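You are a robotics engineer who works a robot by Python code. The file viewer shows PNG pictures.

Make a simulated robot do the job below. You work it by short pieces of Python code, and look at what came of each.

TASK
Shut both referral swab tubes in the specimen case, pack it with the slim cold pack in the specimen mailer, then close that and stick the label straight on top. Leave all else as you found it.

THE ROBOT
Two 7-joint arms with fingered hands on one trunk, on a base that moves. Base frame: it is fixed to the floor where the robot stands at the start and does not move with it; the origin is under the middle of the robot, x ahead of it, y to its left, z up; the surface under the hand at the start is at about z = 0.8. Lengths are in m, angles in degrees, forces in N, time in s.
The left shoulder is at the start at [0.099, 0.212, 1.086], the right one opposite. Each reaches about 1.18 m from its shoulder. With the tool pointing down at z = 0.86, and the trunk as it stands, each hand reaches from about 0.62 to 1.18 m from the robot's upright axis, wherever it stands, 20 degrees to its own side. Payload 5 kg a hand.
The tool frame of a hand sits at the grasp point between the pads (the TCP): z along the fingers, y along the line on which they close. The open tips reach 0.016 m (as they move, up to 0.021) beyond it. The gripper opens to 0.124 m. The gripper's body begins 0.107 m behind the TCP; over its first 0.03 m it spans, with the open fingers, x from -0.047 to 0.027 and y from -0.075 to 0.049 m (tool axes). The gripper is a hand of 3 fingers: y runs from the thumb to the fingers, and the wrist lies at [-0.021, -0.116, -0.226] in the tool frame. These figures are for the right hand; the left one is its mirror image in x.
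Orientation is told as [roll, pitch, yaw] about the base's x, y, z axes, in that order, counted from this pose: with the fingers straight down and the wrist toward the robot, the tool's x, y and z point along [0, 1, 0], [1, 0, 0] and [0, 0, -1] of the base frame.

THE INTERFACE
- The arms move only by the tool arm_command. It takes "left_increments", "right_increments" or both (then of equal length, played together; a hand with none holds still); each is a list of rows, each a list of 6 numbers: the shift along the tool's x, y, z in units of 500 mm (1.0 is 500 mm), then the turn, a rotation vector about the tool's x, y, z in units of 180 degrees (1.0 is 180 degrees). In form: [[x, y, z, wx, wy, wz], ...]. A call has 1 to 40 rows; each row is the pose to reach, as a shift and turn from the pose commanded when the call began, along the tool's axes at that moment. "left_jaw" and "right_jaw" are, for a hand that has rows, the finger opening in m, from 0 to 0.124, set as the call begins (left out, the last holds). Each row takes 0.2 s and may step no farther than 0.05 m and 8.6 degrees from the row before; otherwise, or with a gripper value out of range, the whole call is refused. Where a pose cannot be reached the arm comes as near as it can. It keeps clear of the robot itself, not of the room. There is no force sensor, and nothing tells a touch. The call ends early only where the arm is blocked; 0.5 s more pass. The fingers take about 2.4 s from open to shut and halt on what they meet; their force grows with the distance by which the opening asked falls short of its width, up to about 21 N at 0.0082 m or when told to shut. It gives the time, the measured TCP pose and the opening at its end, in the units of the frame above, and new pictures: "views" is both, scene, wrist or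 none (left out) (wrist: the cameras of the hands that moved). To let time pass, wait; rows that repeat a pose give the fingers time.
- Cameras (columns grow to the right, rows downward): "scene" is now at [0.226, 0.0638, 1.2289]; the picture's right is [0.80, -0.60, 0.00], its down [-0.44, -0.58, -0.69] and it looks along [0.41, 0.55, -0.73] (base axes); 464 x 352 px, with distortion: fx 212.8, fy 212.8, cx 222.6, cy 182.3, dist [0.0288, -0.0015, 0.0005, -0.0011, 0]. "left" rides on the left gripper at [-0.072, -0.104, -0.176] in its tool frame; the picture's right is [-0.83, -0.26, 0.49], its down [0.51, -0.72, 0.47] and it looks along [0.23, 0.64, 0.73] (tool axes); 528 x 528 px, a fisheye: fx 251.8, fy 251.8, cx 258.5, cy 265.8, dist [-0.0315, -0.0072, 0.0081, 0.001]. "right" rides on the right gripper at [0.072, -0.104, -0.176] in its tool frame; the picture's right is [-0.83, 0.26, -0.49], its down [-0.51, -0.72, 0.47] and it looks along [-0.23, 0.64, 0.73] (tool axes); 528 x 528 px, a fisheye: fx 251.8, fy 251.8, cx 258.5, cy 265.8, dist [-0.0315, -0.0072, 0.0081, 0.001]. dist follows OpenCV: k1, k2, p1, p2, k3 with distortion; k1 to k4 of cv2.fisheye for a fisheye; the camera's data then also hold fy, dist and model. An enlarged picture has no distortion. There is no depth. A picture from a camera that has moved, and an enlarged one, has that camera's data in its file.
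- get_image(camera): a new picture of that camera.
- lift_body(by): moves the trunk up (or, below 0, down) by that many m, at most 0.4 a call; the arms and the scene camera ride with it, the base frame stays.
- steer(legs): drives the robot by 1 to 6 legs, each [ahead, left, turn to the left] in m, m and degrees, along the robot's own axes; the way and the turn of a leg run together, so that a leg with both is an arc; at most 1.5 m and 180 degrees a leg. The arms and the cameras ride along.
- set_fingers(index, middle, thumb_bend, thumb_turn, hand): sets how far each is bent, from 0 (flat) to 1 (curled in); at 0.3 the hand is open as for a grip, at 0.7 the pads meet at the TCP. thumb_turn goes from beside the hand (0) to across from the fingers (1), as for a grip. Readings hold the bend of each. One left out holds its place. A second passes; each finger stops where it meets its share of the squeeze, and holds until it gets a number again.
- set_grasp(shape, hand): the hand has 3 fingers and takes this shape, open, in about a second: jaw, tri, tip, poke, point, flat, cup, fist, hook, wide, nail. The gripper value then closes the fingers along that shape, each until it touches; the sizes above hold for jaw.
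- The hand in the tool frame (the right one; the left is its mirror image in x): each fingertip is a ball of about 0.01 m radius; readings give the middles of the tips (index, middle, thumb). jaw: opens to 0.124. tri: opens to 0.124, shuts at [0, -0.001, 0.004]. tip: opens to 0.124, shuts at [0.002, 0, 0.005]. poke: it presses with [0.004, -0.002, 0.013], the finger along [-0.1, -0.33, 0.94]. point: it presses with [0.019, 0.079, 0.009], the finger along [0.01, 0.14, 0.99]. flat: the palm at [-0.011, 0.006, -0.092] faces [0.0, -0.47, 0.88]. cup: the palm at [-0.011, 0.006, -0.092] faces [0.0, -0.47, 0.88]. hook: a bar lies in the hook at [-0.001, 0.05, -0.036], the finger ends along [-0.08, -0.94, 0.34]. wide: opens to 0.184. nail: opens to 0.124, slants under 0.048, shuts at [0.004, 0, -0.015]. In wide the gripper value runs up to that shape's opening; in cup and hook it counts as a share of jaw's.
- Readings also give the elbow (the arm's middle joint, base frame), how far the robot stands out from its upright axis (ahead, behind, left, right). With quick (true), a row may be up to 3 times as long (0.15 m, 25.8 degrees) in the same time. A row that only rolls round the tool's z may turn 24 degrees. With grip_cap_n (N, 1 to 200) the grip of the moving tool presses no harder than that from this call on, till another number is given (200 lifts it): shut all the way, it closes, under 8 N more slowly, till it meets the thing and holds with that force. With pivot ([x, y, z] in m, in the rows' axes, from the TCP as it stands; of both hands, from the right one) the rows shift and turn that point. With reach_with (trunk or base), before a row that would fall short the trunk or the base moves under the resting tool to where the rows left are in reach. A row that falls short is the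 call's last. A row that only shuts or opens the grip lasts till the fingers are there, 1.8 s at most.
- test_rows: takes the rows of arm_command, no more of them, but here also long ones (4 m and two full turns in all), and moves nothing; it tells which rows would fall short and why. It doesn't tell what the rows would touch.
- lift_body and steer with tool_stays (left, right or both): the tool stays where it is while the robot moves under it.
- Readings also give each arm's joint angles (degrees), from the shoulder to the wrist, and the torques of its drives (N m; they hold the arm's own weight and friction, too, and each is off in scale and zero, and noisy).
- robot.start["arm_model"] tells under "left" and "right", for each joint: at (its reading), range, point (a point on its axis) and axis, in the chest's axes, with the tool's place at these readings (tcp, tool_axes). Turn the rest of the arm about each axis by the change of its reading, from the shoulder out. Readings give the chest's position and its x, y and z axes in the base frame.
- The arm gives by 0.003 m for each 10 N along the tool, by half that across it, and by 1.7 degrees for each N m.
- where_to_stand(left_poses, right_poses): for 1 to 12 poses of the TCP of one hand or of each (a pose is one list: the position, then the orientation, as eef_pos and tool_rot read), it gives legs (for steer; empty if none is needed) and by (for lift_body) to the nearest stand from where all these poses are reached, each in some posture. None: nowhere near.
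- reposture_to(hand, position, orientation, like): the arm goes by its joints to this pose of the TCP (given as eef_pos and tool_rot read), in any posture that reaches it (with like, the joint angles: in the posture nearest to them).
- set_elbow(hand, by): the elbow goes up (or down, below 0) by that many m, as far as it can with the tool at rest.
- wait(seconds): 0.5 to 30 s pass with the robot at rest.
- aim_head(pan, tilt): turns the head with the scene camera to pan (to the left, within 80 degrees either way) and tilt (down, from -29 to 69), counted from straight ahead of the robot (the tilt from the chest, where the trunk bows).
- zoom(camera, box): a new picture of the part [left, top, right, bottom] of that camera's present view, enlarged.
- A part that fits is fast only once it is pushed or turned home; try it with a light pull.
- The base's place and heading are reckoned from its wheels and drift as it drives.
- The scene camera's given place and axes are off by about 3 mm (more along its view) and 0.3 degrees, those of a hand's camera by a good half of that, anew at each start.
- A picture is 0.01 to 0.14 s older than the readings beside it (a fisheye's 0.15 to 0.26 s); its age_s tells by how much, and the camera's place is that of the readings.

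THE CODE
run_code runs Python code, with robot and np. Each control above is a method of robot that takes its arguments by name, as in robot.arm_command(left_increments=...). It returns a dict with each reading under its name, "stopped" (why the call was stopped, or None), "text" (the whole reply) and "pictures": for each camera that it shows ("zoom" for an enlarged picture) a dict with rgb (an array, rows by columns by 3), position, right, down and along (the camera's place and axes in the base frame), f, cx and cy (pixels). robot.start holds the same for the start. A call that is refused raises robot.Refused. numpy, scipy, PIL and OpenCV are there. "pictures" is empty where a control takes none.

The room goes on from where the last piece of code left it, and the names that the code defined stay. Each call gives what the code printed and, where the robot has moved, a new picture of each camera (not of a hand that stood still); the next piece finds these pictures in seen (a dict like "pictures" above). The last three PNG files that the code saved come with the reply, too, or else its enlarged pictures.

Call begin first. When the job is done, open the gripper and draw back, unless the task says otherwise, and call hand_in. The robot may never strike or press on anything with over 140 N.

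Request:
begin()

```text
The code runs in /workdir/runs/start0.
clock: 0.0
left_eef_pos: [0.5138, 0.6612, 0.9681]
left_tool_rot: [0.0, 0.0, -0.1]
left_opening: 0.1238
left_shape: jaw
left_bend: [0.3, 0.3, 0.3, 0.97]
left_fingertips: [[-0.0083, 0.0712, 0.0043], [0.016, 0.073, 0.0054], [-0.0003, -0.0722, 0.0025]]
left_joint angles: [18.2, 64.1, 56.7, 113.0, 76.2, -94.6, 1.0]
left_joint torques: [11.54, 21.55, 14.96, 4.06, 0.09, 2.04, 0.16]
left_elbow: [0.0592, 0.6535, 0.9049]
right_eef_pos: [0.6328, 0.0728, 0.9703]
right_tool_rot: [0.0, 0.0, 0.0]
right_opening: 0.1236
right_shape: jaw
right_bend: [0.3, 0.3, 0.3, 0.97]
right_fingertips: [[0.0093, 0.0713, 0.0041], [-0.0161, 0.0724, 0.0049], [0.0005, -0.0718, 0.0018]]
right_joint angles: [114.7, 20.7, -63.6, 122.5, 51.8, -115.2, 82.2]
right_joint torques: [37.81, -1.07, 6.42, -5.32, -1.4, 0.4, -0.13]
right_elbow: [0.5498, -0.3512, 1.0087]
trunk travel left (down, up): [-0.275, 0.288]
robot x, y, heading: [-0.0045, 0.0005, -0.3]
stands out: [0.729, 0.297, 0.759, 0.434]
chest position: [0.0828, 0.0004, 1.0975]
chest axes: [[0.8074, 0.0, -0.59], [0.0, 1.0, 0.0], [0.59, 0.0, 0.8074]]
head pan, tilt: [53.0, 46.7]
at 0 s; pictures: scene, right, left
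```

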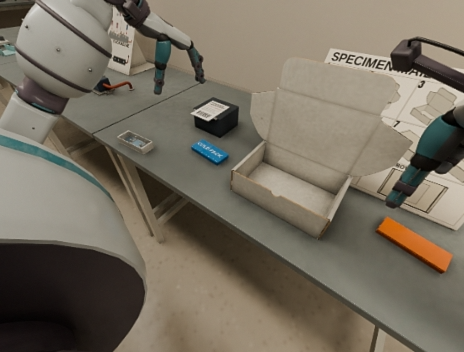

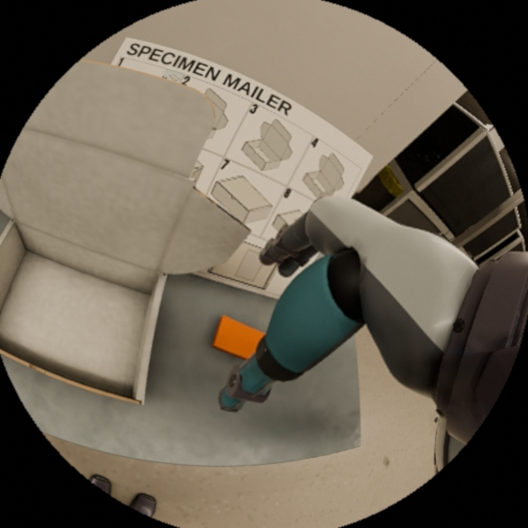

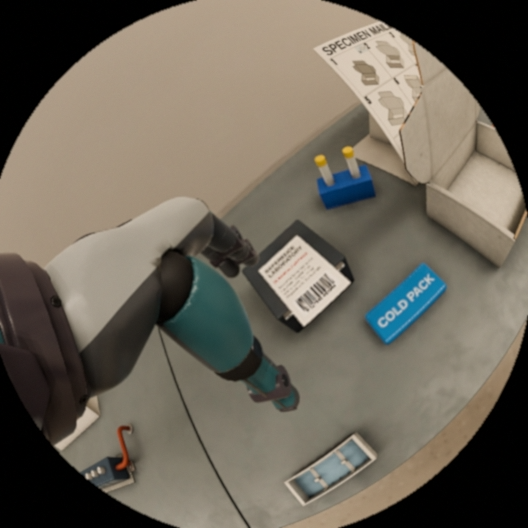

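```python
from PIL import Image
print(robot.start.keys())
print({k:v for k,v in robot.start.items() if k not in ('pictures','text')})
def save(p,name):
    Image.fromarray(np.asarray(p['rgb']).astype(np.uint8)).save(name)
r=robot.zoom(camera='right',box=[100,20,380,300]); save(r['pictures']['zoom'],'z1.png')
print({k:v for k,v in r['pictures']['zoom'].items() if k!='rgb'}, r['pictures']['zoom']['rgb'].shape)
r=robot.zoom(camera='left',box=[300,0,480,180]); save(r['pictures']['zoom'],'z2.png')
r=robot.zoom(camera='left',box=[270,410,390,520]); save(r['pictures']['zoom'],'z3.png')
```

```text
dict_keys(['stopped', 'text', 'clock', 'left_eef_pos', 'left_tool_rot', 'left_opening', 'left_shape', 'left_bend', 'left_fingertips', 'left_joint angles', 'left_joint torques', 'left_elbow', 'right_eef_pos', 'right_tool_rot', 'right_opening', 'right_shape', 'right_bend', 'right_fingertips', 'right_joint angles', 'right_joint torques', 'right_elbow', 'trunk travel left (down, up)', 'robot x, y, heading', 'stands out', 'chest position', 'chest axes', 'head pan, tilt', 'pictures', 'arm_model'])
{'stopped': None, 'clock': 0.0, 'left_eef_pos': [0.5138, 0.6612, 0.9681], 'left_tool_rot': [0.0, 0.0, -0.1], 'left_opening': 0.1238, 'left_shape': 'jaw', 'left_bend': [0.3, 0.3, 0.3, 0.97], 'left_fingertips': [[-0.0083, 0.0712, 0.0043], [0.016, 0.073, 0.0054], [-0.0003, -0.0722, 0.0025]], 'left_joint angles': [18.2, 64.1, 56.7, 113.0, 76.2, -94.6, 1.0], 'left_joint torques': [11.54, 21.55, 14.96, 4.06, 0.09, 2.04, 0.16], 'left_elbow': [0.0592, 0.6535, 0.9049], 'right_eef_pos': [0.6328, 0.0728, 0.9703], 'right_tool_rot': [0.0, 0.0, 0.0], 'right_opening': 0.1236, 'right_shape': 'jaw', 'right_bend': [0.3, 0.3, 0.3, 0.97], 'right_fingertips': [[0.0093, 0.0713, 0.0041], [-0.0161, 0.0724, 0.0049], [0.0005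, -0.0718, 0.0018]], 'right_joint angles': [114.7, 20.7, -63.6, 122.5, 51.8, -115.2, 82.2], 'right_joint torques': [37.81, -1.07, 6.42, -5.32, -1.4, 0.4, -0.13], 'right_elbow': [0.5498, -0.3512, 1.0087], 'trunk travel left (down, up)': [-0.275, 0.288], 'robot x, y, heading': [-0.0045, 0.0005, -0.3], 'stands out': [0.729, 0.297, 0.759, 0.434], 'chest position': [0.0828, 0.0004, 1.0975], 'chest axes': [[0.8074, 0.0, -0.59], [0.0, 1.0, 0.0], [0.59, 0.0, 0.8074]], 'head pan, tilt': [53.0, 46.7], 'arm_model': {'left': {'at': [18.18, 64.13, 56.67, 113.04, 76.21, -94.64, 0.95], 'range': [[-66.0, 170.0], [-23.0, 147.0], [-147.0, 147.0], [2.0, 144.0], [-164.0, 164.0], [-115.0, 115.0], [-172.0, 172.0]], 'point': [[0.02, 0.1279, 0.0], [0.02, 0.2117, 0.0], [0.0395, 0.3409, -0.0595], [0.0954, 0.6553, -0.1665], [0.1338, 0.6878, -0.0297], [0.1973, 0.6828, 0.2638], [0.2499, 0.6828, 0.2479]], 'axis': [[0.0, -1.0, 0.0], [0.9501, 0.0, 0.312], [-0.1361, -0.8998, 0.4146], [0.9481, -0.2397, -0.209], [-0.2112, 0.0166, -0.9773], [-0.0049, -0.9999, -0.0159], [-0.9571, 0.0, 0.2896]], 'slides': [False, False, False, False, False, False, False], 'tcp': [0.4238, 0.6615, 0.1501], 'tool_axes': [[0.0, 1.0, 0.0], [0.8073, -0.0001, 0.5901], [0.5901, 0.0, -0.8073]]}, 'right': {'at': [114.67, 20.67, -63.65, 122.54, 51.8, -115.17, 82.17], 'range': [[-66.0, 170.0], [-23.0, 147.0], [-147.0, 147.0], [2.0, 144.0], [-164.0, 164.0], [-115.0, 115.0], [-172.0, 172.0]], 'point': [[0.02, -0.128, 0.0], [0.02, -0.2117, 0.0], [0.142, -0.2624, 0.056], [0.4304, -0.3505, 0.206], [0.4057, -0.2182, 0.2623], [0.2942, 0.051, 0.3348], [0.3468, 0.051, 0.3188]], 'axis': [[0.0, -1.0, 0.0], [0.4174, 0.0, -0.9087], [0.8503, -0.3529, 0.3905], [-0.5164, -0.4153, 0.7489], [-0.3712, 0.8966, 0.2413], [0.2872, -0.1362, 0.9481], [0.9571, 0.0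, -0.2899]], 'slides': [False, False, False, False, False, False, False], 'tcp': [0.5207, 0.0723, 0.221], 'tool_axes': [[0.0, 1.0, 0.0], [0.8075, 0.0, 0.5899], [0.5899, 0.0, -0.8075]]}}}
{'position': array([0.5299, 0.1455, 1.1459]), 'right': array([ 0.2625, -0.8296,  0.4928]), 'down': array([-0.723 , -0.5073, -0.4689]), 'along': array([ 0.639 , -0.2331, -0.733 ]), 'f': 123.1, 'cx': 263.8, 'cy': 263.8, 'age_s': 0.195} (528, 528, 3)
at 0 s; pictures: z1.png, z2.png, z3.png
```

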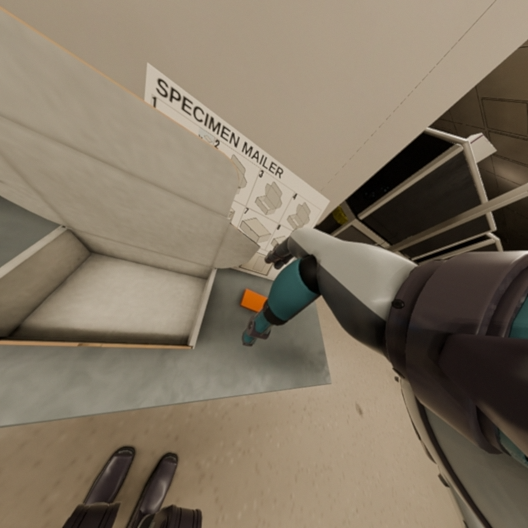

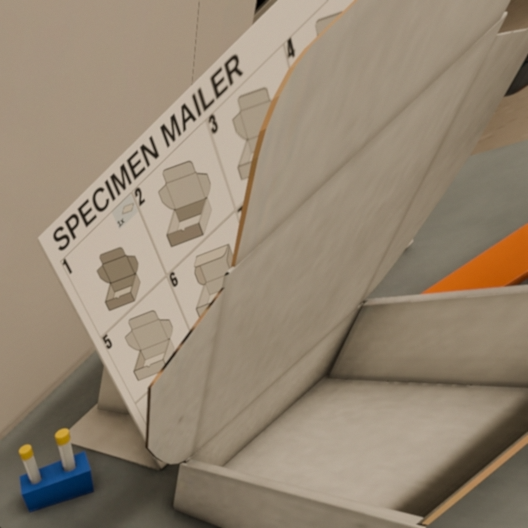

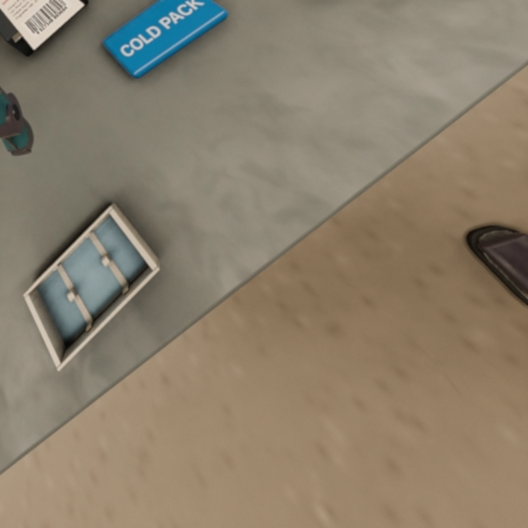

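```python
for k,p in robot.start['pictures'].items():
    print(k,{a:b for a,b in p.items() if a!='rgb'})
for cam,box,n in [('left',[270,410,390,520],'z1'),('left',[240,200,360,320],'z2'),('scene',[100,110,170,170],'z3')]:
    r=robot.zoom(camera=cam,box=box); p=r['pictures']['zoom']; save(p,n+'.png')
    print({k:v for k,v in p.items() if k!='rgb'}, p['rgb'].shape)
    print(r['text'])
```

```text
scene {'position': array([0.226 , 0.0638, 1.2289]), 'right': array([ 0.7988, -0.6015,  0.    ]), 'down': array([-0.4376, -0.5811, -0.6862]), 'along': array([ 0.4127,  0.5481, -0.7275]), 'f': 212.8, 'cx': 222.6, 'cy': 182.3, 'fy': 212.8, 'dist': array([ 0.0288, -0.0015,  0.0005, -0.0011,  0.    ]), 'model': 'radial', 'age_s': 0.035}
right {'position': array([0.5299, 0.1455, 1.1459]), 'right': array([ 0.2625, -0.8296,  0.4928]), 'down': array([-0.723 , -0.5073, -0.4689]), 'along': array([ 0.639 , -0.2331, -0.733 ]), 'f': 251.8, 'cx': 258.5, 'cy': 265.8, 'fy': 251.8, 'dist': array([-0.0315, -0.0072,  0.0081,  0.001 ]), 'model': 'fisheye', 'age_s': 0.195}
left {'position': array([0.41  , 0.588 , 1.1457]), 'right': array([-0.2615, -0.8297, -0.4931]), 'down': array([-0.7206,  0.5077, -0.4722]), 'along': array([ 0.6421,  0.2319, -0.7307]), 'f': 251.8, 'cx': 258.5, 'cy': 265.8, 'fy': 251.8, 'dist': array([-0.0315, -0.0072,  0.0081,  0.001 ]), 'model': 'fisheye', 'age_s': 0.197}
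{'position': array([0.41  , 0.588 , 1.1457]), 'right': array([-0.2615, -0.8297, -0.4931]), 'down': array([-0.7206,  0.5077, -0.4722]), 'along': array([ 0.6421,  0.2319, -0.7307]), 'f': 252.3, 'cx': -13.3, 'cy': -13.3, 'age_s': 0.197} (528, 528, 3)
1.00 times; it has an f, cx and cy of its own
{'position': array([0.41  , 0.588 , 1.1457]), 'right': array([-0.2615, -0.8297, -0.4931]), 'down': array([-0.7206,  0.5077, -0.4722]), 'along': array([ 0.6421,  0.2319, -0.7307]), 'f': 1016.0, 'cx': 78.0, 'cy': 290.6, 'age_s': 0.197} (528, 528, 3)
4.03 times; it has an f, cx and cy of its own
{'position': array([0.226 , 0.0638, 1.2289]), 'right': array([ 0.7988, -0.6015,  0.    ]), 'down': array([-0.4376, -0.5811, -0.6862]), 'along': array([ 0.4127,  0.5481, -0.7275]), 'f': 1262.5, 'cx': 746.5, 'cy': 426.6, 'age_s': 0.035} (354, 464, 3)
5.93 times; it has an f, cx and cy of its own
at 0 s; pictures: z1.png, z2.png, z3.png
```

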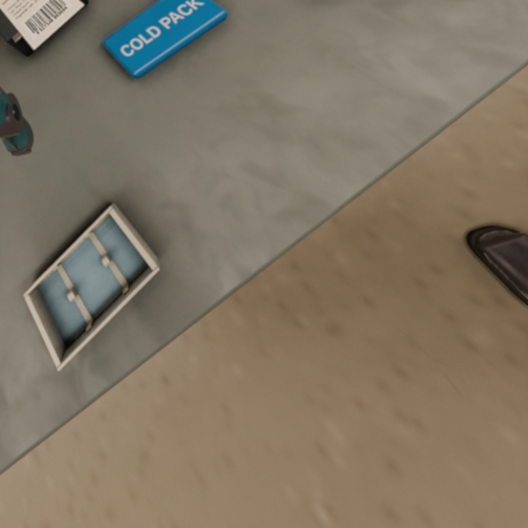

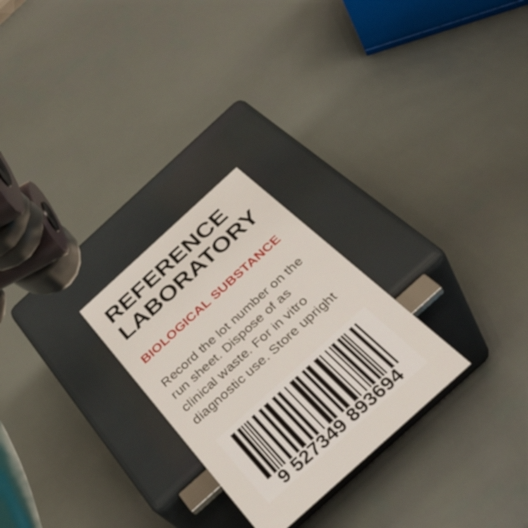

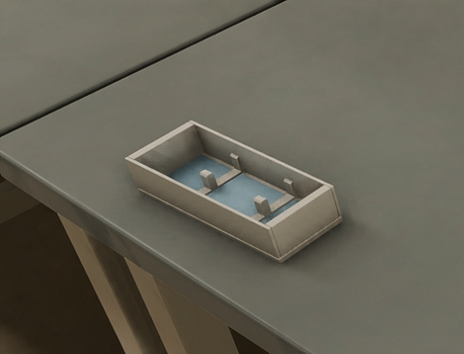

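```python
import cv2
from scipy.spatial.transform import Rotation as Rot
np.set_printoptions(precision=4,suppress=True,linewidth=160)
R0=np.array([[0,1,0],[1,0,0],[0,0,-1.]]).T
def rpy2R(rpy): return Rot.from_euler('xyz',rpy,degrees=True).as_matrix()@R0
def R2rpy(R): return Rot.from_matrix(R@R0.T).as_euler('xyz',degrees=True)
def camR(p): return np.array([p['right'],p['down'],p['along']]).T
def ray(p,uv):
    uv=np.array(uv,float).reshape(-1,1,2)
    K=np.array([[p['f'],0,p['cx']],[0,p.get('fy',p['f']),p['cy']],[0,0,1.]])
    m=p.get('model')
    if m=='fisheye': n=cv2.fisheye.undistortPoints(uv,K,np.array(p['dist'],float))
    elif m=='radial': n=cv2.undistortPoints(uv,K,np.array(p['dist'],float))
    else: n=(uv-[p['cx'],p['cy']])/p['f']
    n=n.reshape(-1,2); d=np.c_[n,np.ones(len(n))]@camR(p).T
    return d/np.linalg.norm(d,axis=1,keepdims=True)
def onz(p,uv,z):
    d=ray(p,uv); o=np.array(p['position']); t=(z-o[2])/d[:,2]
    return np.squeeze(o+d*t[:,None])
def proj(p,X):
    X=np.array(X,float).reshape(-1,3); c=(X-p['position'])@camR(p)
    K=np.array([[p['f'],0,p['cx']],[0,p.get('fy',p['f']),p['cy']],[0,0,1.]])
    m=p.get('model')
    if m=='fisheye':
        r=np.hypot(c[:,0],c[:,1])+1e-12; th=np.arctan2(r,c[:,2]); k=p['dist']
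        td=th*(1+k[0]*th**2+k[1]*th**4+k[2]*th**6+k[3]*th**8)
        uv=np.c_[c[:,0]/r*td*K[0,0]+K[0,2],c[:,1]/r*td*K[1,1]+K[1,2]]
    elif m=='radial': uv=cv2.projectPoints(c,np.zeros(3),np.zeros(3),K,np.array(p['dist'],float))[0].reshape(-1,2)
    else: uv=c[:,:2]/c[:,2:]*p['f']+[p['cx'],p['cy']]
    return np.squeeze(uv)
def tri(obs):
    A=np.zeros((3,3));b=np.zeros(3);L=[]
    for p,uv in obs:
        d=ray(p,uv)[0];o=np.array(p['position']);M=np.eye(3)-np.outer(d,d);A+=M;b+=M@o;L.append((M,o))
    X=np.linalg.solve(A,b)
    return X,[round(float(np.linalg.norm(M@(X-o))),4) for M,o in L]
PICS={}
def zoom(cam,box,name):
    p=robot.zoom(camera=cam,box=[float(b) for b in box])['pictures']['zoom']; PICS[name]=p; save(p,name+'.png'); return p
zoom('scene',[365,200,464,290],'z1'); zoom('scene',[310,40,464,230],'z2'); zoom('right',[190,90,330,230],'z3')
S=robot.start['pictures']
print('case',onz(S['scene'],[136,142],0.81),onz(S['left'],[331,468],0.81),tri([(S['scene'],[136,142]),(S['left'],[331,468])]))
print('cold',tri([(S['scene'],[210,151]),(S['left'],[407,301])]))
print('label',tri([(S['scene'],[210,110]),(S['left'],[302,280])]))
print('orange',onz(S['scene'],[414,243],0.81))
```

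```text
case [0.3466 0.6944 0.81  ] [0.3469 0.6956 0.81  ] (array([0.3468, 0.6959, 0.809 ]), [0.0001, 0.0001])
cold (array([0.513 , 0.5127, 0.8084]), [0.0012, 0.0012])
label (array([0.5932, 0.6252, 0.8718]), [0.0026, 0.0026])
orange [ 0.6795 -0.0018  0.81  ]
at 0 s; pictures: z1.png, z2.png, z3.png
```

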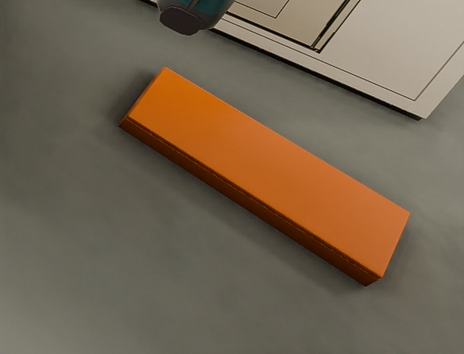

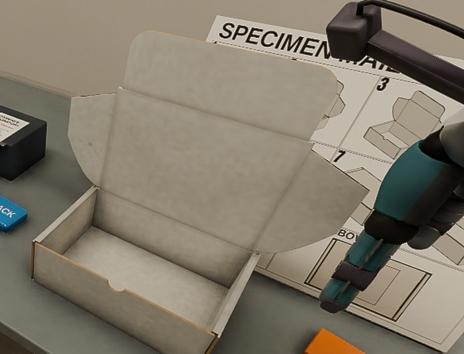

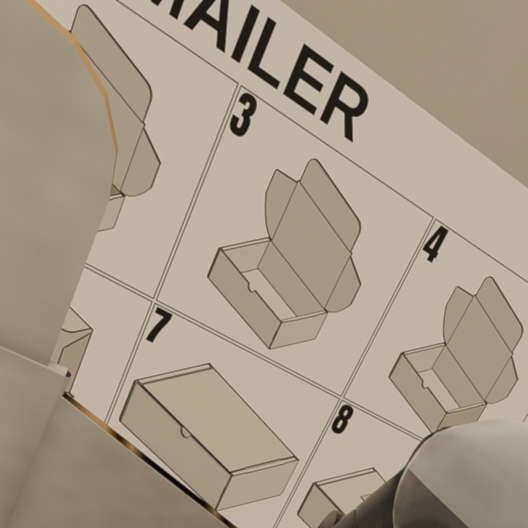

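```python
sc=S['scene']
print('edge',onz(sc,[[93,136],[200,207],[300,273],[420,345]],0.8))
print('edge R',onz(S['right'],[[50,437],[200,463],[359,447],[358,340]],0.8))
print('orange',onz(PICS['z1'],[[165,68],[410,213],[383,278],[127,115]],0.815), onz(PICS['z1'],[[119,125],[366,286]],0.8))
z=PICS['z2']
for n,a,b,c in [('FL top',[33,243],None,[427,182]),('FR top',[217,335],[142,402],None),('BL top',[96,186],None,None),('BR top',[257,253],[165,274],None)]:
    obs=[(z,a)]
    if b: obs.append((S['right'],b))
    if c: obs.append((S['left'],c))
    print(n, tri(obs) if len(obs)>1 else '', onz(z,a,0.86))
p=zoom('scene',[100,110,170,170],'z3')
print('case',onz(p,[[126,159],[192,122],[333,186],[269,229]],0.822), onz(p,[[281,262],[342,219]],0.8))
zoom('scene',[170,80,270,180],'z1');
zoom('left',[300,130,390,220],'z2');
```

```text
edge [[ 0.2458  0.829   0.8   ]
 [ 0.3733  0.3532  0.8   ]
 [ 0.4436  0.0998  0.8   ]
 [ 0.5064 -0.0825  0.8   ]]
edge R [[ 0.4166  0.2126  0.8   ]
 [ 0.4774  0.0181  0.8   ]
 [ 0.5573 -0.2963  0.8   ]
 [ 0.7974 -0.2455  0.8   ]]
orange [[ 0.6962  0.0621  0.815 ]
 [ 0.706  -0.0558  0.815 ]
 [ 0.6568 -0.06    0.815 ]
 [ 0.6475  0.0597  0.815 ]] [[ 0.6527  0.059   0.8   ]
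 [ 0.6611 -0.0609  0.8   ]]
FL top (array([0.5565, 0.3979, 0.8522]), [0.0614, 0.0614]) [0.4771 0.3601 0.86  ]
FR top (array([0.5305, 0.1252, 0.8777]), [0.0008, 0.0008]) [0.5461 0.1275 0.86  ]
BL top  [0.6347 0.4013 0.86  ]
BR top (array([0.6764, 0.1663, 0.8763]), [0.0004, 0.0004]) [0.6974 0.1707 0.86  ]
case [[0.3049 0.7397 0.822 ]
 [0.3472 0.7535 0.822 ]
 [0.3859 0.6474 0.822 ]
 [0.3435 0.6324 0.822 ]] [[0.3438 0.6323 0.8   ]
 [0.3856 0.6474 0.8   ]]
at 0 s; pictures: z3.png, z1.png, z2.png
```

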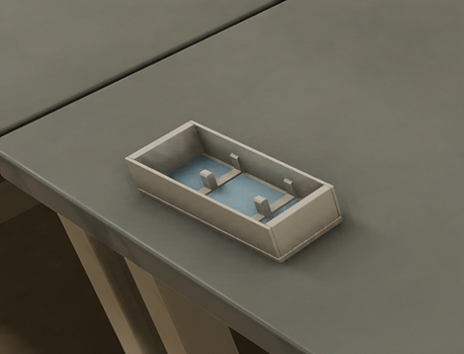

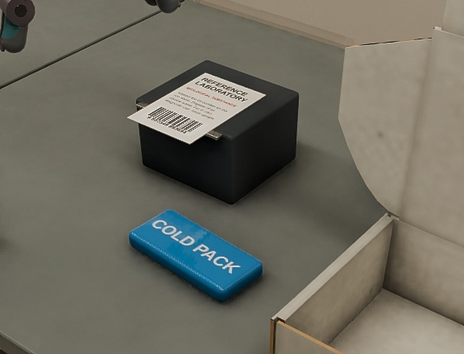

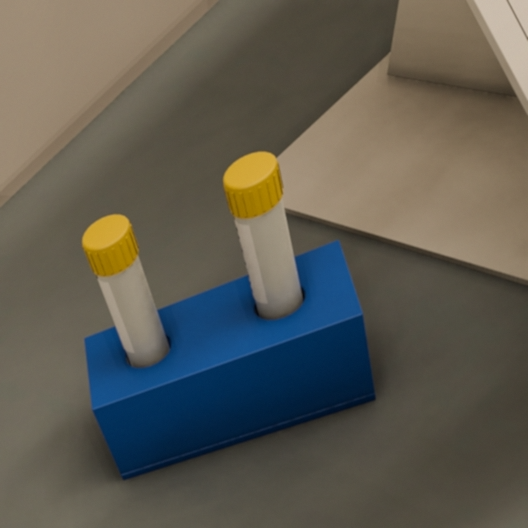

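```python
ST={'r':robot.start}
CMD={}
def upd(r,sync=()):
    ST['r']=r
    for h in sync: CMD[h]=(np.array(r[h+'_eef_pos'],float),rpy2R(r[h+'_tool_rot']))
    return r
BOTH=('left','right')
upd(robot.start,BOTH)
def show(r=None,hands=BOTH):
    r=r or ST['r']
    print('t',r['clock'],'stopped',r['stopped'],'base',r['robot x, y, heading'])
    for h in hands:
        print(' ',h,r[h+'_eef_pos'],r[h+'_tool_rot'],'open',r[h+'_opening'],'J',r[h+'_joint angles'],'elb',r[h+'_elbow'])
r=upd(robot.lift_body(by=0.22),BOTH); show(); print(r['text'])
r=upd(robot.aim_head(pan=25,tilt=35)); p=r['pictures']['scene']; PICS['s1']=p
print({k:v for k,v in p.items() if k!='rgb'})
```

```text
t 3.2 stopped None base [-0.0044, 0.0005, -0.3]
  left [0.514, 0.6611, 1.1875] [-0.1, 0.0, -0.1] open 0.1238 J [18.2, 63.8, 43.0, 108.9, 71.3, -96.9, 0.5] elb [0.0684, 0.6511, 1.1162]
  right [0.6338, 0.0726, 1.1876] [-0.1, 0.3, 0.1] open 0.1238 J [94.7, 18.6, -58.8, 116.5, 45.9, -115.1, 73.3] elb [0.503, -0.3342, 1.1955]
clock: 3.2
left_eef_pos: [0.514, 0.6611, 1.1875]
left_tool_rot: [-0.1, 0.0, -0.1]
left_opening: 0.1238
left_shape: jaw
left_bend: [0.3, 0.3, 0.3, 0.97]
left_fingertips: [[-0.0083, 0.0712, 0.0043], [0.016, 0.073, 0.0054], [-0.0003, -0.0722, 0.0025]]
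left_joint angles: [18.2, 63.8, 43.0, 108.9, 71.3, -96.9, 0.5]
left_joint torques: [17.56, 23.3, 14.81, 4.06, 0.02, 1.91, 0.13]
left_elbow: [0.0684, 0.6511, 1.1162]
right_eef_pos: [0.6338, 0.0726, 1.1876]
right_tool_rot: [-0.1, 0.3, 0.1]
right_opening: 0.1238
right_shape: jaw
right_bend: [0.3, 0.3, 0.3, 0.97]
right_fingertips: [[0.0093, 0.0713, 0.0041], [-0.0161, 0.0724, 0.0049], [0.0005, -0.0718, 0.0018]]
right_joint angles: [94.7, 18.6, -58.8, 116.5, 45.9, -115.1, 73.3]
right_joint torques: [39.02, -1.57, 6.28, -3.76, -1.29, 0.53, -0.08]
right_elbow: [0.503, -0.3342, 1.1955]
trunk travel left (down, up): [-0.495, 0.068]
robot x, y, heading: [-0.0044, 0.0005, -0.3]
stands out: [0.73, 0.26, 0.757, 0.419]
chest position: [0.0347, 0.0001, 1.3126]
chest axes: [[0.9362, -0.0002, -0.3515], [0.0, 1.0, -0.0003], [0.3515, 0.0003, 0.9362]]
head pan, tilt: [53.0, 46.7]
{'position': array([0.1837, 0.0373, 1.4832]), 'right': array([ 0.4236, -0.9058,  0.    ]), 'down': array([-0.5188, -0.2426, -0.8197]), 'along': array([ 0.7426,  0.3473, -0.5727]), 'f': 212.8, 'cx': 222.6, 'cy': 182.3, 'fy': 212.8, 'dist': array([ 0.0288, -0.0015,  0.0005, -0.0011,  0.    ]), 'model': 'radial', 'age_s': 0.019}
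at 5 s; pictures: scene, right, left
```

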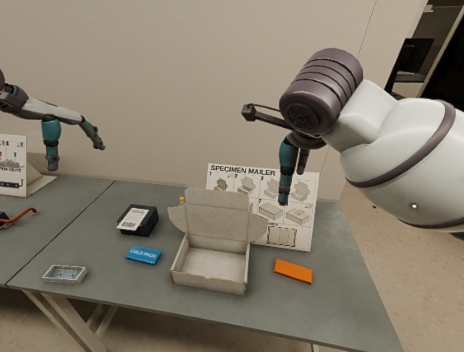

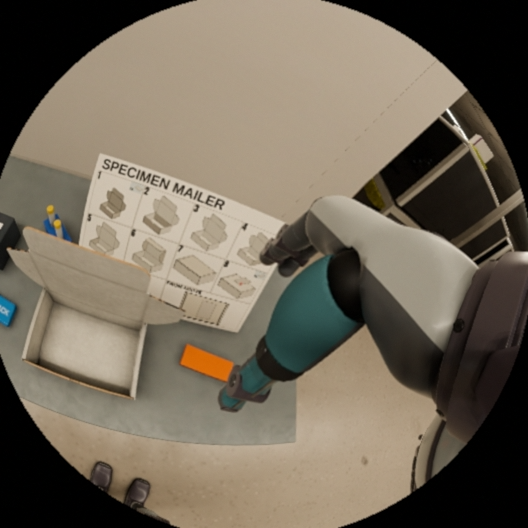

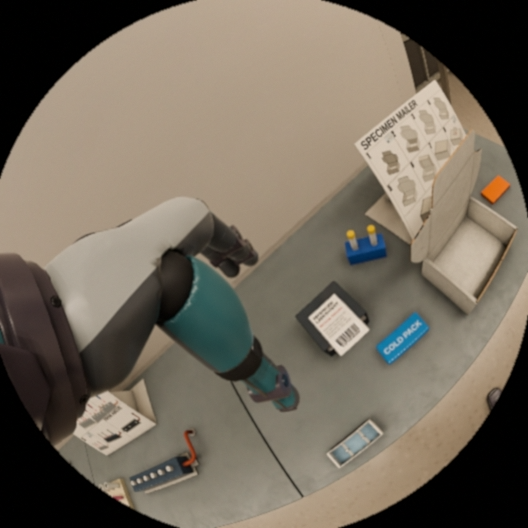

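```python
PICS['r1']=seen['right'];PICS['l1']=seen['left']
zoom('right',[100,160,190,250],'z1'); zoom('right',[170,200,280,310],'z2'); zoom('right',[150,260,250,345],'z3')
```

```text
at 5 s; pictures: z1.png, z2.png, z3.png
```

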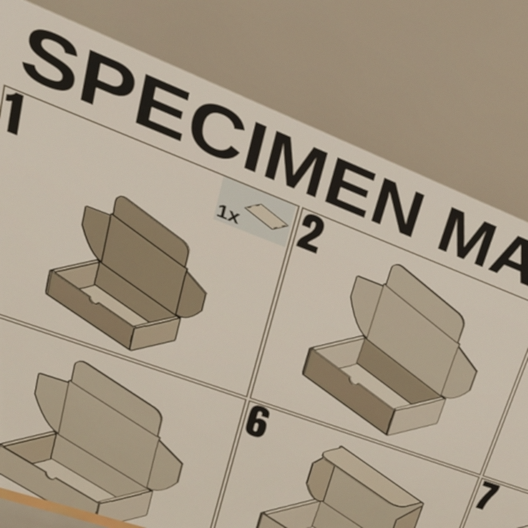

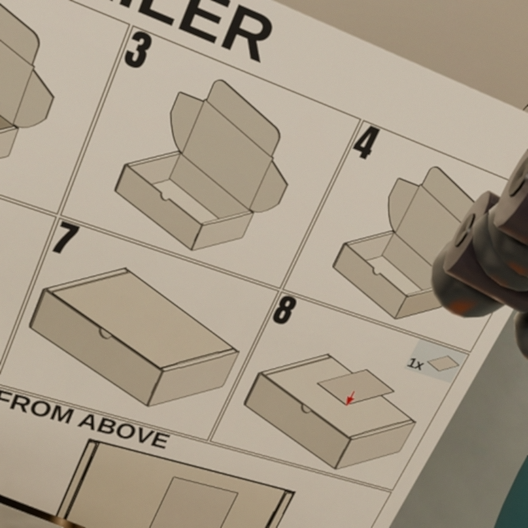

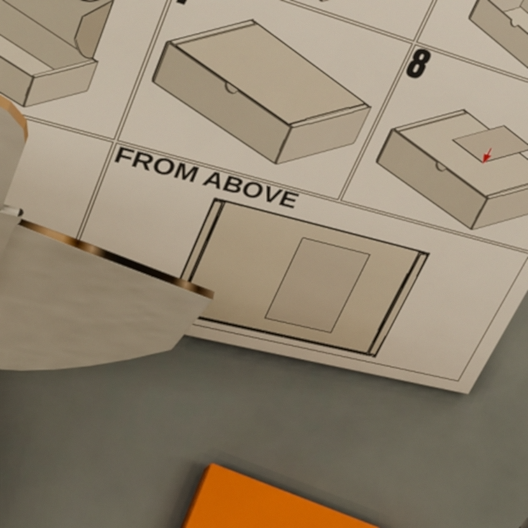

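```python
def interp(p0,Ra,p1,Rb,step=0.03,ang=6.0,nmin=1):
    dv=Rot.from_matrix(Ra.T@Rb).as_rotvec()
    n=max(nmin,int(np.ceil(np.linalg.norm(p1-p0)/step)),int(np.ceil(np.degrees(np.linalg.norm(dv))/ang)))
    return [(p0+(p1-p0)*k/n, Ra@Rot.from_rotvec(dv*k/n).as_matrix()) for k in range(1,n+1)]
def rows_of(h,poses):
    p0,Ra=CMD[h]
    return [[float(v) for v in np.r_[Ra.T@(p-p0)/0.5, Rot.from_matrix(Ra.T@R).as_rotvec()/np.pi]] for p,R in poses]
def path(h,wps,step=0.03,ang=6.0):
    p0,Ra=CMD[h]; out=[]
    for p,R in wps:
        p=p0 if p is None else np.array(p,float); R=Ra if R is None else (rpy2R(R) if np.size(R)==3 else np.array(R))
        out+=interp(p0,Ra,p,R,step,ang); p0,Ra=p,R
    return out
def test(h,wps):
    ps=path(h,wps,step=0.1,ang=20)
    r=robot.test_rows(**{h+'_increments':rows_of(h,ps)}); return r['text']
def err(h):
    r=ST['r']; p,R=CMD[h]
    return np.array(r[h+'_eef_pos'])-p, np.degrees(Rot.from_matrix(rpy2R(r[h+'_tool_rot'])@R.T).as_rotvec())
def play(P,jaw=None,views=None,quiet=False,**kw):
    """P: dict hand->list of poses"""
    n=max(len(v) for v in P.values())
    P={h:list(v)+[v[-1]]*(n-len(v)) for h,v in P.items()}
    for i in range(0,n,40):
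        a={h+'_increments':rows_of(h,v[i:i+40]) for h,v in P.items()}
        if jaw and i==0:
            for h,j in jaw.items():
                if j is not None: a[h+'_jaw']=float(j)
        if views and i+40>=n: a['views']=views
        r=upd(robot.arm_command(**a,**kw))
        for h,v in P.items(): CMD[h]=v[i:i+40][-1]
        if r['stopped']:
            print('STOPPED:',r['stopped']); 
            for h in P: print(h,'err',*err(h))
            upd(r,list(P)); break
    if not quiet:
        for h in P:
            e=err(h); print(h,'at',r[h+'_eef_pos'],r[h+'_tool_rot'],'open',r[h+'_opening'],'err mm',(e[0]*1000).round(1),'deg',e[1].round(1))
    return r
def go(h,wps,jaw=None,step=0.03,ang=6.0,views=None,hold=0,**kw):
    ps=path(h,wps,step,ang); ps+= [ps[-1]]*hold
    return play({h:ps},{h:jaw} if jaw is not None else None,views,**kw)
def grip(h,j,n=1,**kw): return play({h:[CMD[h]]*n},{h:j},**kw)
def look(cam,X,half,name):
    p=robot.get_image(camera=cam)['pictures'][cam]; X=np.array(X,float)
    c=(X-p['position'])@camR(p); 
    # pinhole square about X
    n=c[:2]/c[2]; s=half/c[2]
    cor=[p['position']+camR(p)@np.r_[n+s*np.array(d),1] for d in [(-1,-1),(1,-1),(1,1),(-1,1)]]
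    uv=proj(p,cor); H,W=p['rgb'].shape[:2]
    if p['model']=='fisheye':
        u0=proj(p,X); m=np.array([(uv[0,0]+uv[3,0])/2,(uv[0,1]+uv[1,1])/2,(uv[1,0]+uv[2,0])/2,(uv[2,1]+uv[3,1])/2]); box=m
    else: box=np.r_[uv.min(0),uv.max(0)]
    box=np.clip(box,0,[W,H,W,H])
    return zoom(cam,box,name)
zoom('right',[115,225,175,285],'z1'); zoom('left',[380,160,450,250],'z2'); zoom('scene',[200,160,325,255],'z3')
```

```text
at 5 s; pictures: z1.png, z2.png, z3.png
```

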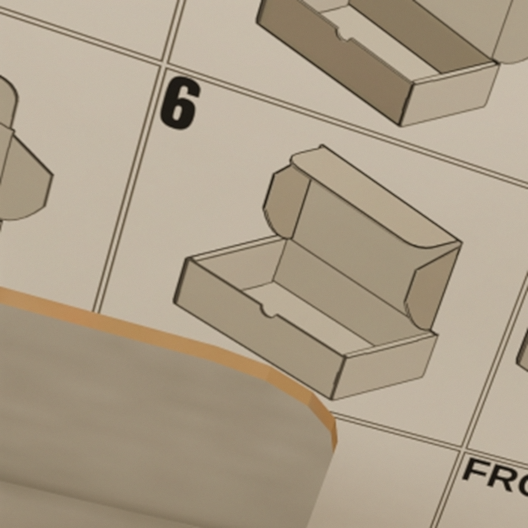

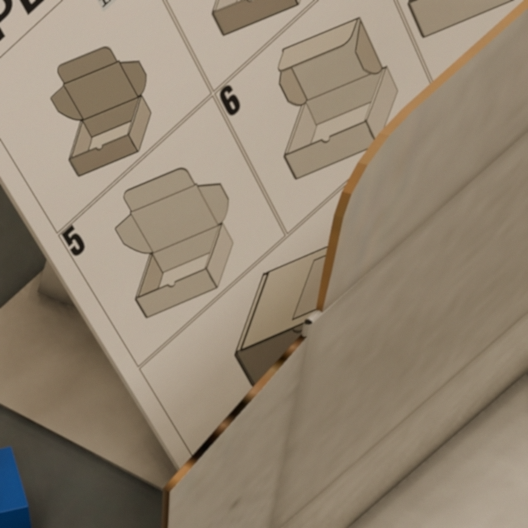

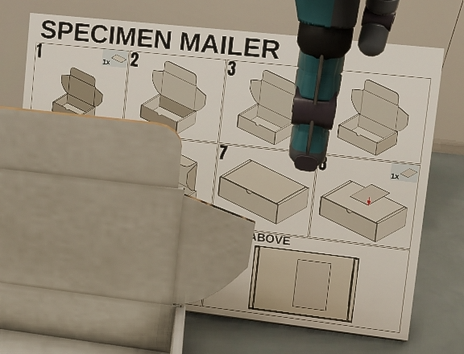

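```python
PICS['poster_scene']=PICS['z3']
PICS['poster_r']=zoom('right',[150,270,250,345],'z3')
r=upd(robot.aim_head(pan=80,tilt=45)); save(r['pictures']['scene'],'z1.png')
r=upd(robot.aim_head(pan=-80,tilt=45)); save(r['pictures']['scene'],'z2.png')
r=upd(robot.aim_head(pan=25,tilt=45))
```

```text
at 11 s; pictures: scene, z3.png, z1.png, z2.png
```

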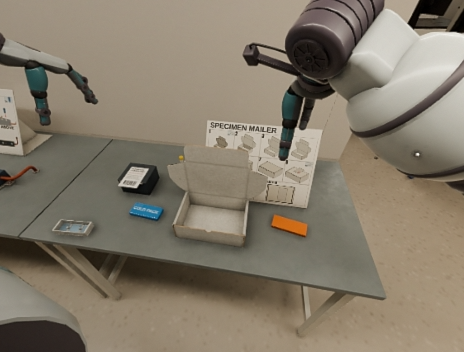

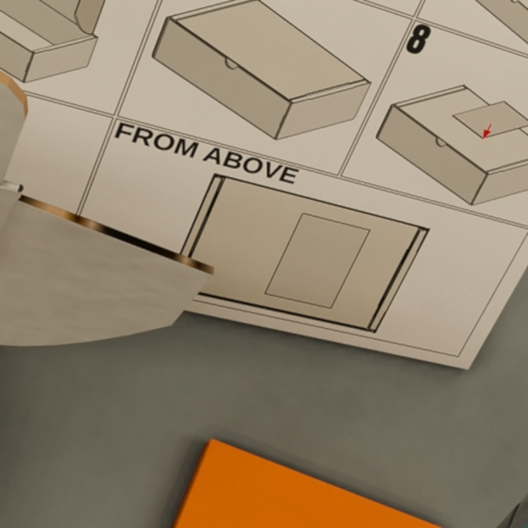

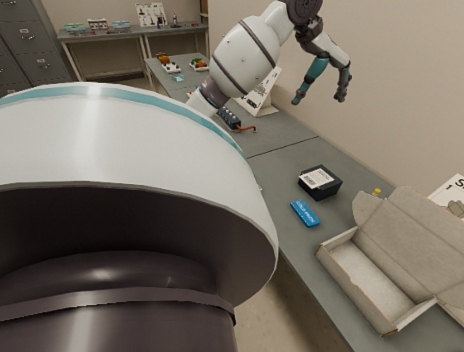

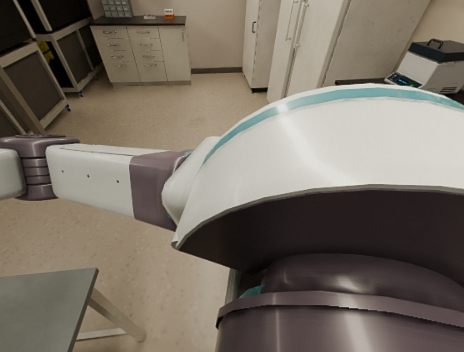

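```python
r=upd(robot.steer(legs=[[0,0,15.8],[-0.22,0,0],[0,0.25,0]]),BOTH); show()
r=upd(robot.aim_head(pan=0,tilt=42)); PICS['s2']=r['pictures']['scene']
print(r['text'])
```

```text
t 16.2 stopped None base [-0.2808, 0.1929, 15.7]
  left [0.0334, 0.9694, 1.1882] [-0.2, -0.2, 15.6] open 0.1236 J [18.3, 63.9, 43.0, 108.9, 71.4, -96.9, 0.5] elb [-0.3903, 0.8376, 1.1161]
  right [0.3082, 0.4346, 1.189] [-0.1, 0.2, 15.6] open 0.1238 J [94.8, 18.5, -58.8, 116.5, 45.9, -115.2, 73.3] elb [0.2915, 0.0052, 1.198]
clock: 17.5
left_eef_pos: [0.0343, 0.9668, 1.1893]
left_tool_rot: [-0.1, -0.2, 15.6]
left_opening: 0.1236
left_shape: jaw
left_bend: [0.3, 0.3, 0.3, 0.97]
left_fingertips: [[-0.0083, 0.0712, 0.0043], [0.016, 0.073, 0.0054], [-0.0003, -0.0722, 0.0025]]
left_joint angles: [18.3, 63.9, 43.0, 108.9, 71.4, -96.9, 0.5]
left_joint torques: [19.1, 24.08, 13.06, 5.48, -0.04, 1.91, 0.12]
left_elbow: [-0.3874, 0.8396, 1.1168]
right_eef_pos: [0.3078, 0.4314, 1.1893]
right_tool_rot: [0.0, 0.2, 15.5]
right_opening: 0.1238
right_shape: jaw
right_bend: [0.3, 0.3, 0.3, 0.97]
right_fingertips: [[0.0093, 0.0713, 0.0041], [-0.0161, 0.0724, 0.0049], [0.0005, -0.0718, 0.0018]]
right_joint angles: [94.8, 18.5, -58.8, 116.5, 45.9, -115.2, 73.4]
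right_joint torques: [39.32, -1.87, 6.53, -3.52, -1.39, 0.47, -0.11]
right_elbow: [0.2915, 0.0052, 1.198]
trunk travel left (down, up): [-0.493, 0.07]
robot x, y, heading: [-0.2807, 0.1924, 15.7]
stands out: [0.729, 0.26, 0.757, 0.419]
chest position: [-0.2505, 0.2011, 1.3131]
chest axes: [[0.902, 0.2516, -0.3508], [-0.2687, 0.9632, -0.0001], [0.3379, 0.0943, 0.9365]]
head pan, tilt: [0.0, 42.1]
at 18 s; pictures: scene, right, left
```

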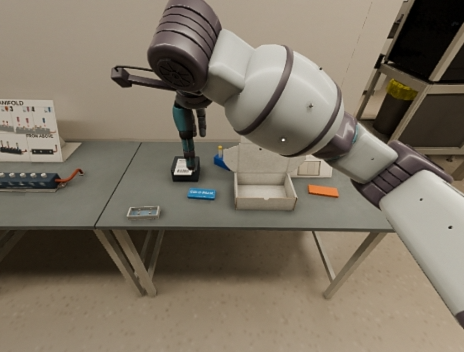

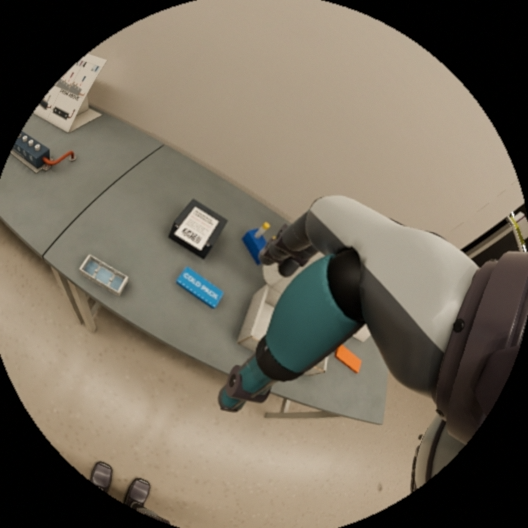

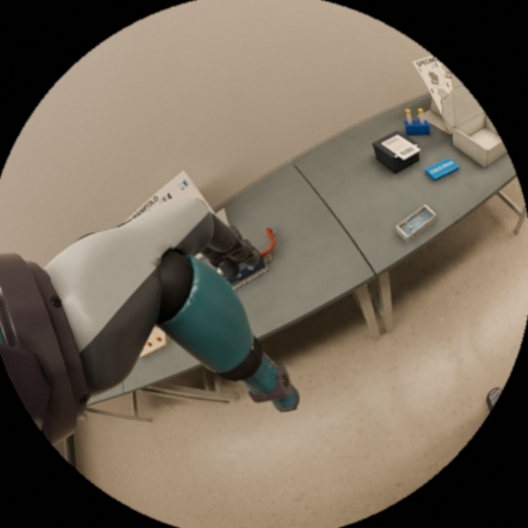

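```python
TH=15.5
RTm=Rot.from_euler('z',TH,degrees=True).as_matrix()
def T(u,v,z): return RTm@np.array([u,v,z],float)
def Ti(X): return np.array(X,float)@RTm
def RT(r,p,y): return RTm@rpy2R([r,p,y])
def cur(h):
    p,R=CMD[h]; return Ti(p), R2rpy(RTm.T@R)
print(cur('left'),cur('right'))
print(test('right',[(T(0.48,-0.2,1.18),RT(0,0,0))]))
print(test('left',[(T(0.52,0.68,1.18),RT(0,0,0))]))
```

```text
(array([0.2912, 0.9252, 1.1882]), array([-0.2, -0.2,  0.1])) (array([0.4131, 0.3364, 1.189 ]), array([-0.1,  0.2,  0.1]))
every row is in reach
right fingertips at the last pose, as now bent (base frame): [[0.581, -0.039, 1.176], [0.589, -0.063, 1.175], [0.446, -0.086, 1.178]]
every row is in reach
left fingertips at the last pose, as now bent (base frame): [[0.391, 0.802, 1.176], [0.385, 0.827, 1.175], [0.25, 0.773, 1.178]]
at 18 s; pictures: scene
```

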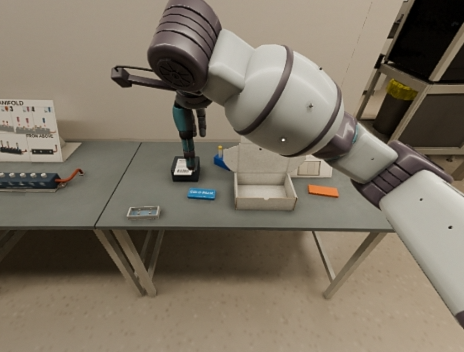

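```python
play({'right':path('right',[(T(0.45,-0.22,1.19),RT(0,0,0))]),'left':path('left',[(T(0.50,0.66,1.19),RT(0,0,0))])})
r=upd(robot.lift_body(by=-0.17),BOTH); show()
```

```text
right at [0.489, -0.0966, 1.1905] [0.0, 0.2, 15.5] open 0.1238 err mm [-3.4 -4.9  0.5] deg [-0.1  0.2  0. ]
left at [0.3048, 0.7692, 1.1895] [-0.1, -0.2, 15.6] open 0.1236 err mm [-0.6 -0.4 -0.5] deg [-0.  -0.2  0.1]
t 24.8 stopped None base [-0.2808, 0.1924, 15.7]
  left [0.305, 0.7665, 1.021] [-0.2, 0.1, 15.6] open 0.1236 J [79.7, 54.7, -15.3, 113.2, 56.3, -99.7, 28.1] elb [-0.1361, 0.8547, 0.9582]
  right [0.4912, -0.0957, 1.0205] [0.0, -0.1, 15.4] open 0.1238 J [73.8, 79.1, -19.7, 114.4, 73.0, -79.7, 28.2] elb [0.0753, -0.4135, 1.0801]
at 25 s; pictures: scene, right, left
```

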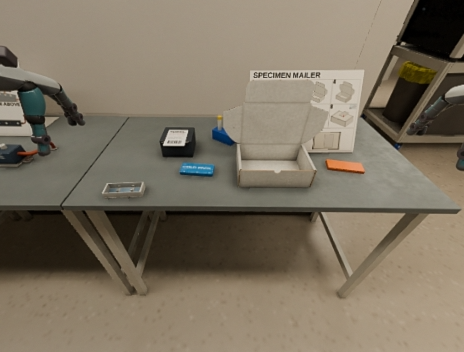

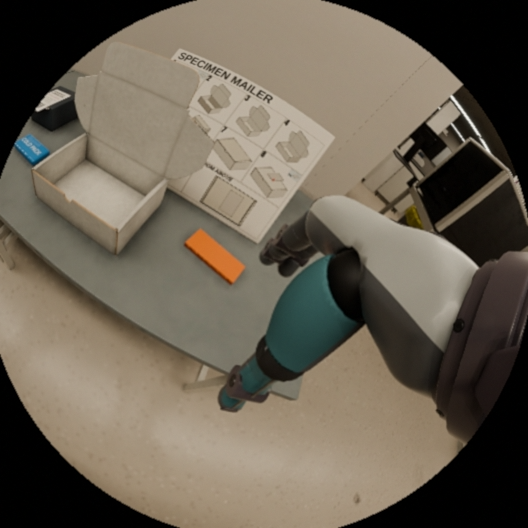

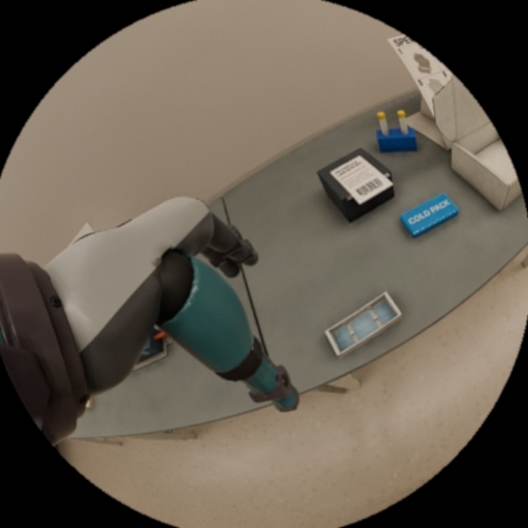

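```python
PICS['s3']=seen['scene'];PICS['r3']=seen['right'];PICS['l3']=seen['left']
Cc=T(0.52,0.577,0.81)
look('scene',Cc,0.075,'c0'); 
go('left',[(T(0.47,0.60,0.93),RT(0,0,0))])
look('left',Cc,0.075,'c1')
go('left',[(T(0.42,0.70,0.90),RT(0,0,0))])
look('left',Cc,0.075,'c2')
```

```text
left at [0.2945, 0.7046, 0.93] [0.5, 0.2, 15.7] open 0.1236 err mm [1.9 0.8 0. ] deg [0.4 0.3 0.2]
left at [0.2187, 0.7873, 0.901] [0.2, 0.0, 15.5] open 0.1236 err mm [1.  0.5 1. ] deg [0.2 0.1 0. ]
at 27 s; pictures: scene, left, c0.png, c1.png, c2.png
```

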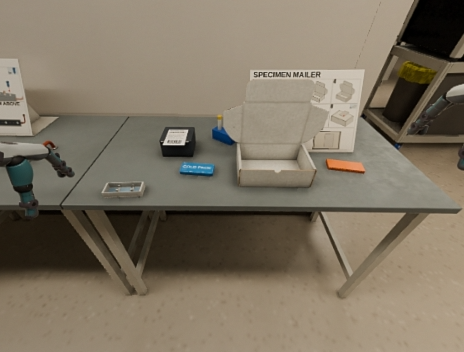

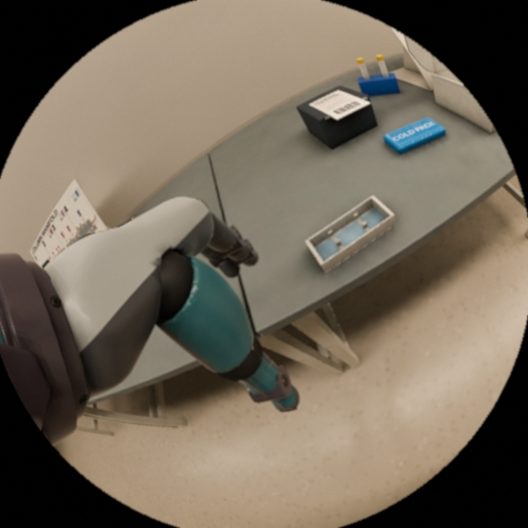

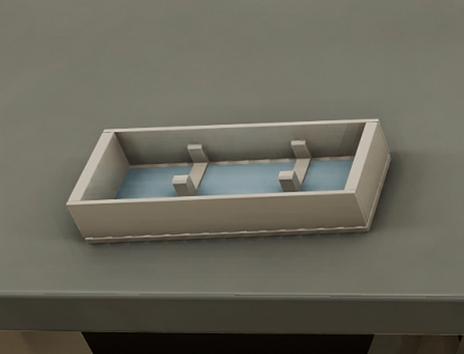

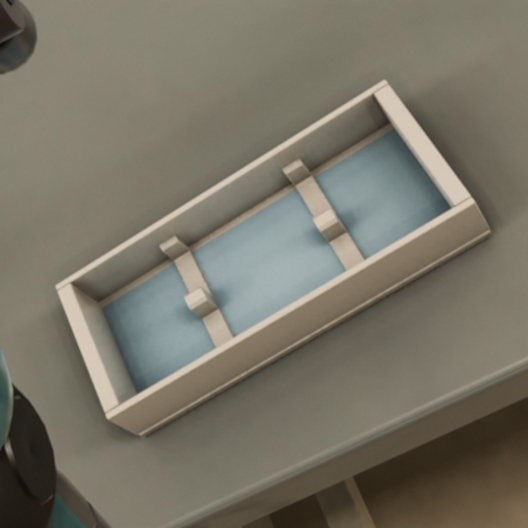

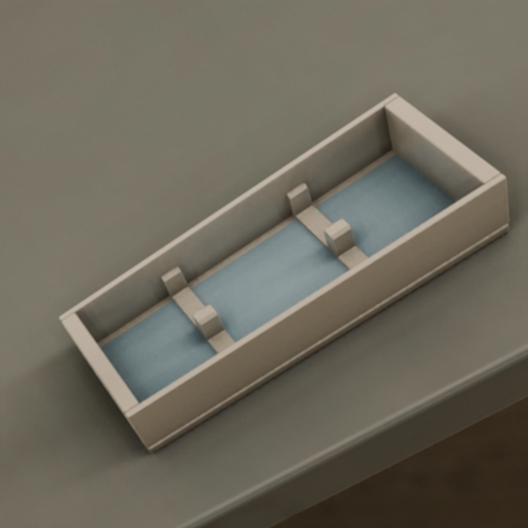

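```python
def triT(*obs,name=''):
    X,e=tri([(PICS[n] if isinstance(n,str) else n,uv) for n,uv in obs]); print(name,Ti(X).round(4),e); return Ti(X)
c0,c1,c2='c0','c1','c2'
BL=triT((c1,[55,287]),(c2,[59.5,318]),(c0,[103.5,130]),name='back left top')
BR=triT((c1,[385.5,80]),(c2,[396,93.5]),(c0,[378,119.5]),name='back right top')
FR=triT((c1,[472.5,201]),(c2,[506,177]),(c0,[355,193]),name='front right top')
FL=triT((c1,[107,418]),(c2,[128,417]),(c0,[67,204.5]),name='front left top')
triT((c1,[141,436]),(c2,[152,451]),(c0,[86,243]),name='front left bot')
triT((c1,[491,232]),(c2,[509,231]),(c0,[368,231]),name='front right bot')
triT((c1,[196,298]),(c2,[205,314]),(c0,[180,179]),name='post L top')
triT((c1,[325,220]),(c2,[338,229]),(c0,[286,175]),name='post R top')
triT((c1,[170,242]),(c2,[172,273]),(c0,[195,147]),name='lug L top')
triT((c1,[293,166]),(c2,[297,189]),(c0,[298,142.5]),name='lug R top')
triT((c1,[189,270]),(c2,[188,299]),(c0,[199,172]),name='rib L')
triT((c1,[104,308]),(c2,[102,346]),(c0,[129,168]),name='pad corner')
print(np.linalg.norm(BL-BR),np.linalg.norm(FL-FR),np.linalg.norm(BL-FL),np.linalg.norm(BR-FR))
def ortho(p,c,half,z,name=None,res=0.00025,yaw=0,grid=0.01):
    """top view on plane z (table frame): up = +u, left=+v"""
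    p=PICS[p] if isinstance(p,str) else p
    hu,hv=(half,half) if np.isscalar(half) else half
    H,W=int(2*hu/res),int(2*hv/res)
    a=(hu-np.arange(H)*res)[:,None]+np.zeros((1,W)); b=(hv-np.arange(W)*res)[None,:]+np.zeros((H,1))
    cy,sy=np.cos(np.radians(yaw)),np.sin(np.radians(yaw))
    X=np.stack([c[0]+cy*a-sy*b,c[1]+sy*a+cy*b,np.full_like(a,z)],-1).reshape(-1,3)@RTm.T
    uv=proj(p,X).reshape(H,W,2).astype(np.float32)
    im=cv2.remap(np.asarray(p['rgb']).astype(np.uint8),uv[...,0],uv[...,1],cv2.INTER_CUBIC)
    if grid:
        for k in range(-40,41):
            y=int(round((hu-k*grid)/res)); x=int(round((hv-k*grid)/res)); col=(255,0,0) if k==0 else (255,255,0)
            if 0<=y<H: cv2.line(im,(0,y),(8,y),col,1); cv2.line(im,(W-9,y),(W-1,y),col,1)
            if 0<=x<W: cv2.line(im,(x,0),(x,8),col,1); cv2.line(im,(x,H-9),(x,H-1),col,1)
        cv2.drawMarker(im,(int(hv/res),int(hu/res)),(255,0,0),cv2.MARKER_CROSS,9,1)
    if name: Image.fromarray(im).save(name+'.png')
    return im
CC=(BL+BR+FL+FR)/4; d=(BL+FL-BR-FR); cyaw=np.degrees(np.arctan2(-d[0],d[1])); print(CC,cyaw)
ortho('c1',CC,(0.035,0.07),CC[2],'o1',res=0.00015,yaw=cyaw);ortho('c1',CC,(0.035,0.07),0.8125,'o2',res=0.00015,yaw=cyaw);
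```

```text
back left top [0.5361 0.6342 0.8222] [0.0016, 0.0011, 0.0006]
back right top [0.5427 0.5183 0.8224] [0.0016, 0.0013, 0.0004]
front right top [0.498  0.5158 0.8218] [0.002, 0.0017, 0.0006]
front left top [0.4915 0.6315 0.8216] [0.0016, 0.0013, 0.0008]
front left bot [0.4909 0.6312 0.8   ] [0.0017, 0.0013, 0.0006]
front right bot [0.4978 0.5159 0.7992] [0.0016, 0.0018, 0.0007]
post L top [0.5154 0.5968 0.813 ] [0.0014, 0.0011, 0.0006]
post R top [0.5178 0.5529 0.813 ] [0.0016, 0.0014, 0.0006]
lug L top [0.5358 0.5977 0.8128] [0.0015, 0.0011, 0.0004]
lug R top [0.5381 0.5539 0.8133] [0.0014, 0.0011, 0.0005]
rib L [0.5301 0.5975 0.8034] [0.0017, 0.0009, 0.0009]
pad corner [0.5315 0.6276 0.8044] [0.0015, 0.001, 0.0006]
0.11604981080560489 0.11594439715984461 0.044693149330791326 0.044691556654268015
[0.5171 0.5749 0.822 ] 3.249645848399411
at 27 s; pictures: o1.png, o2.png
```

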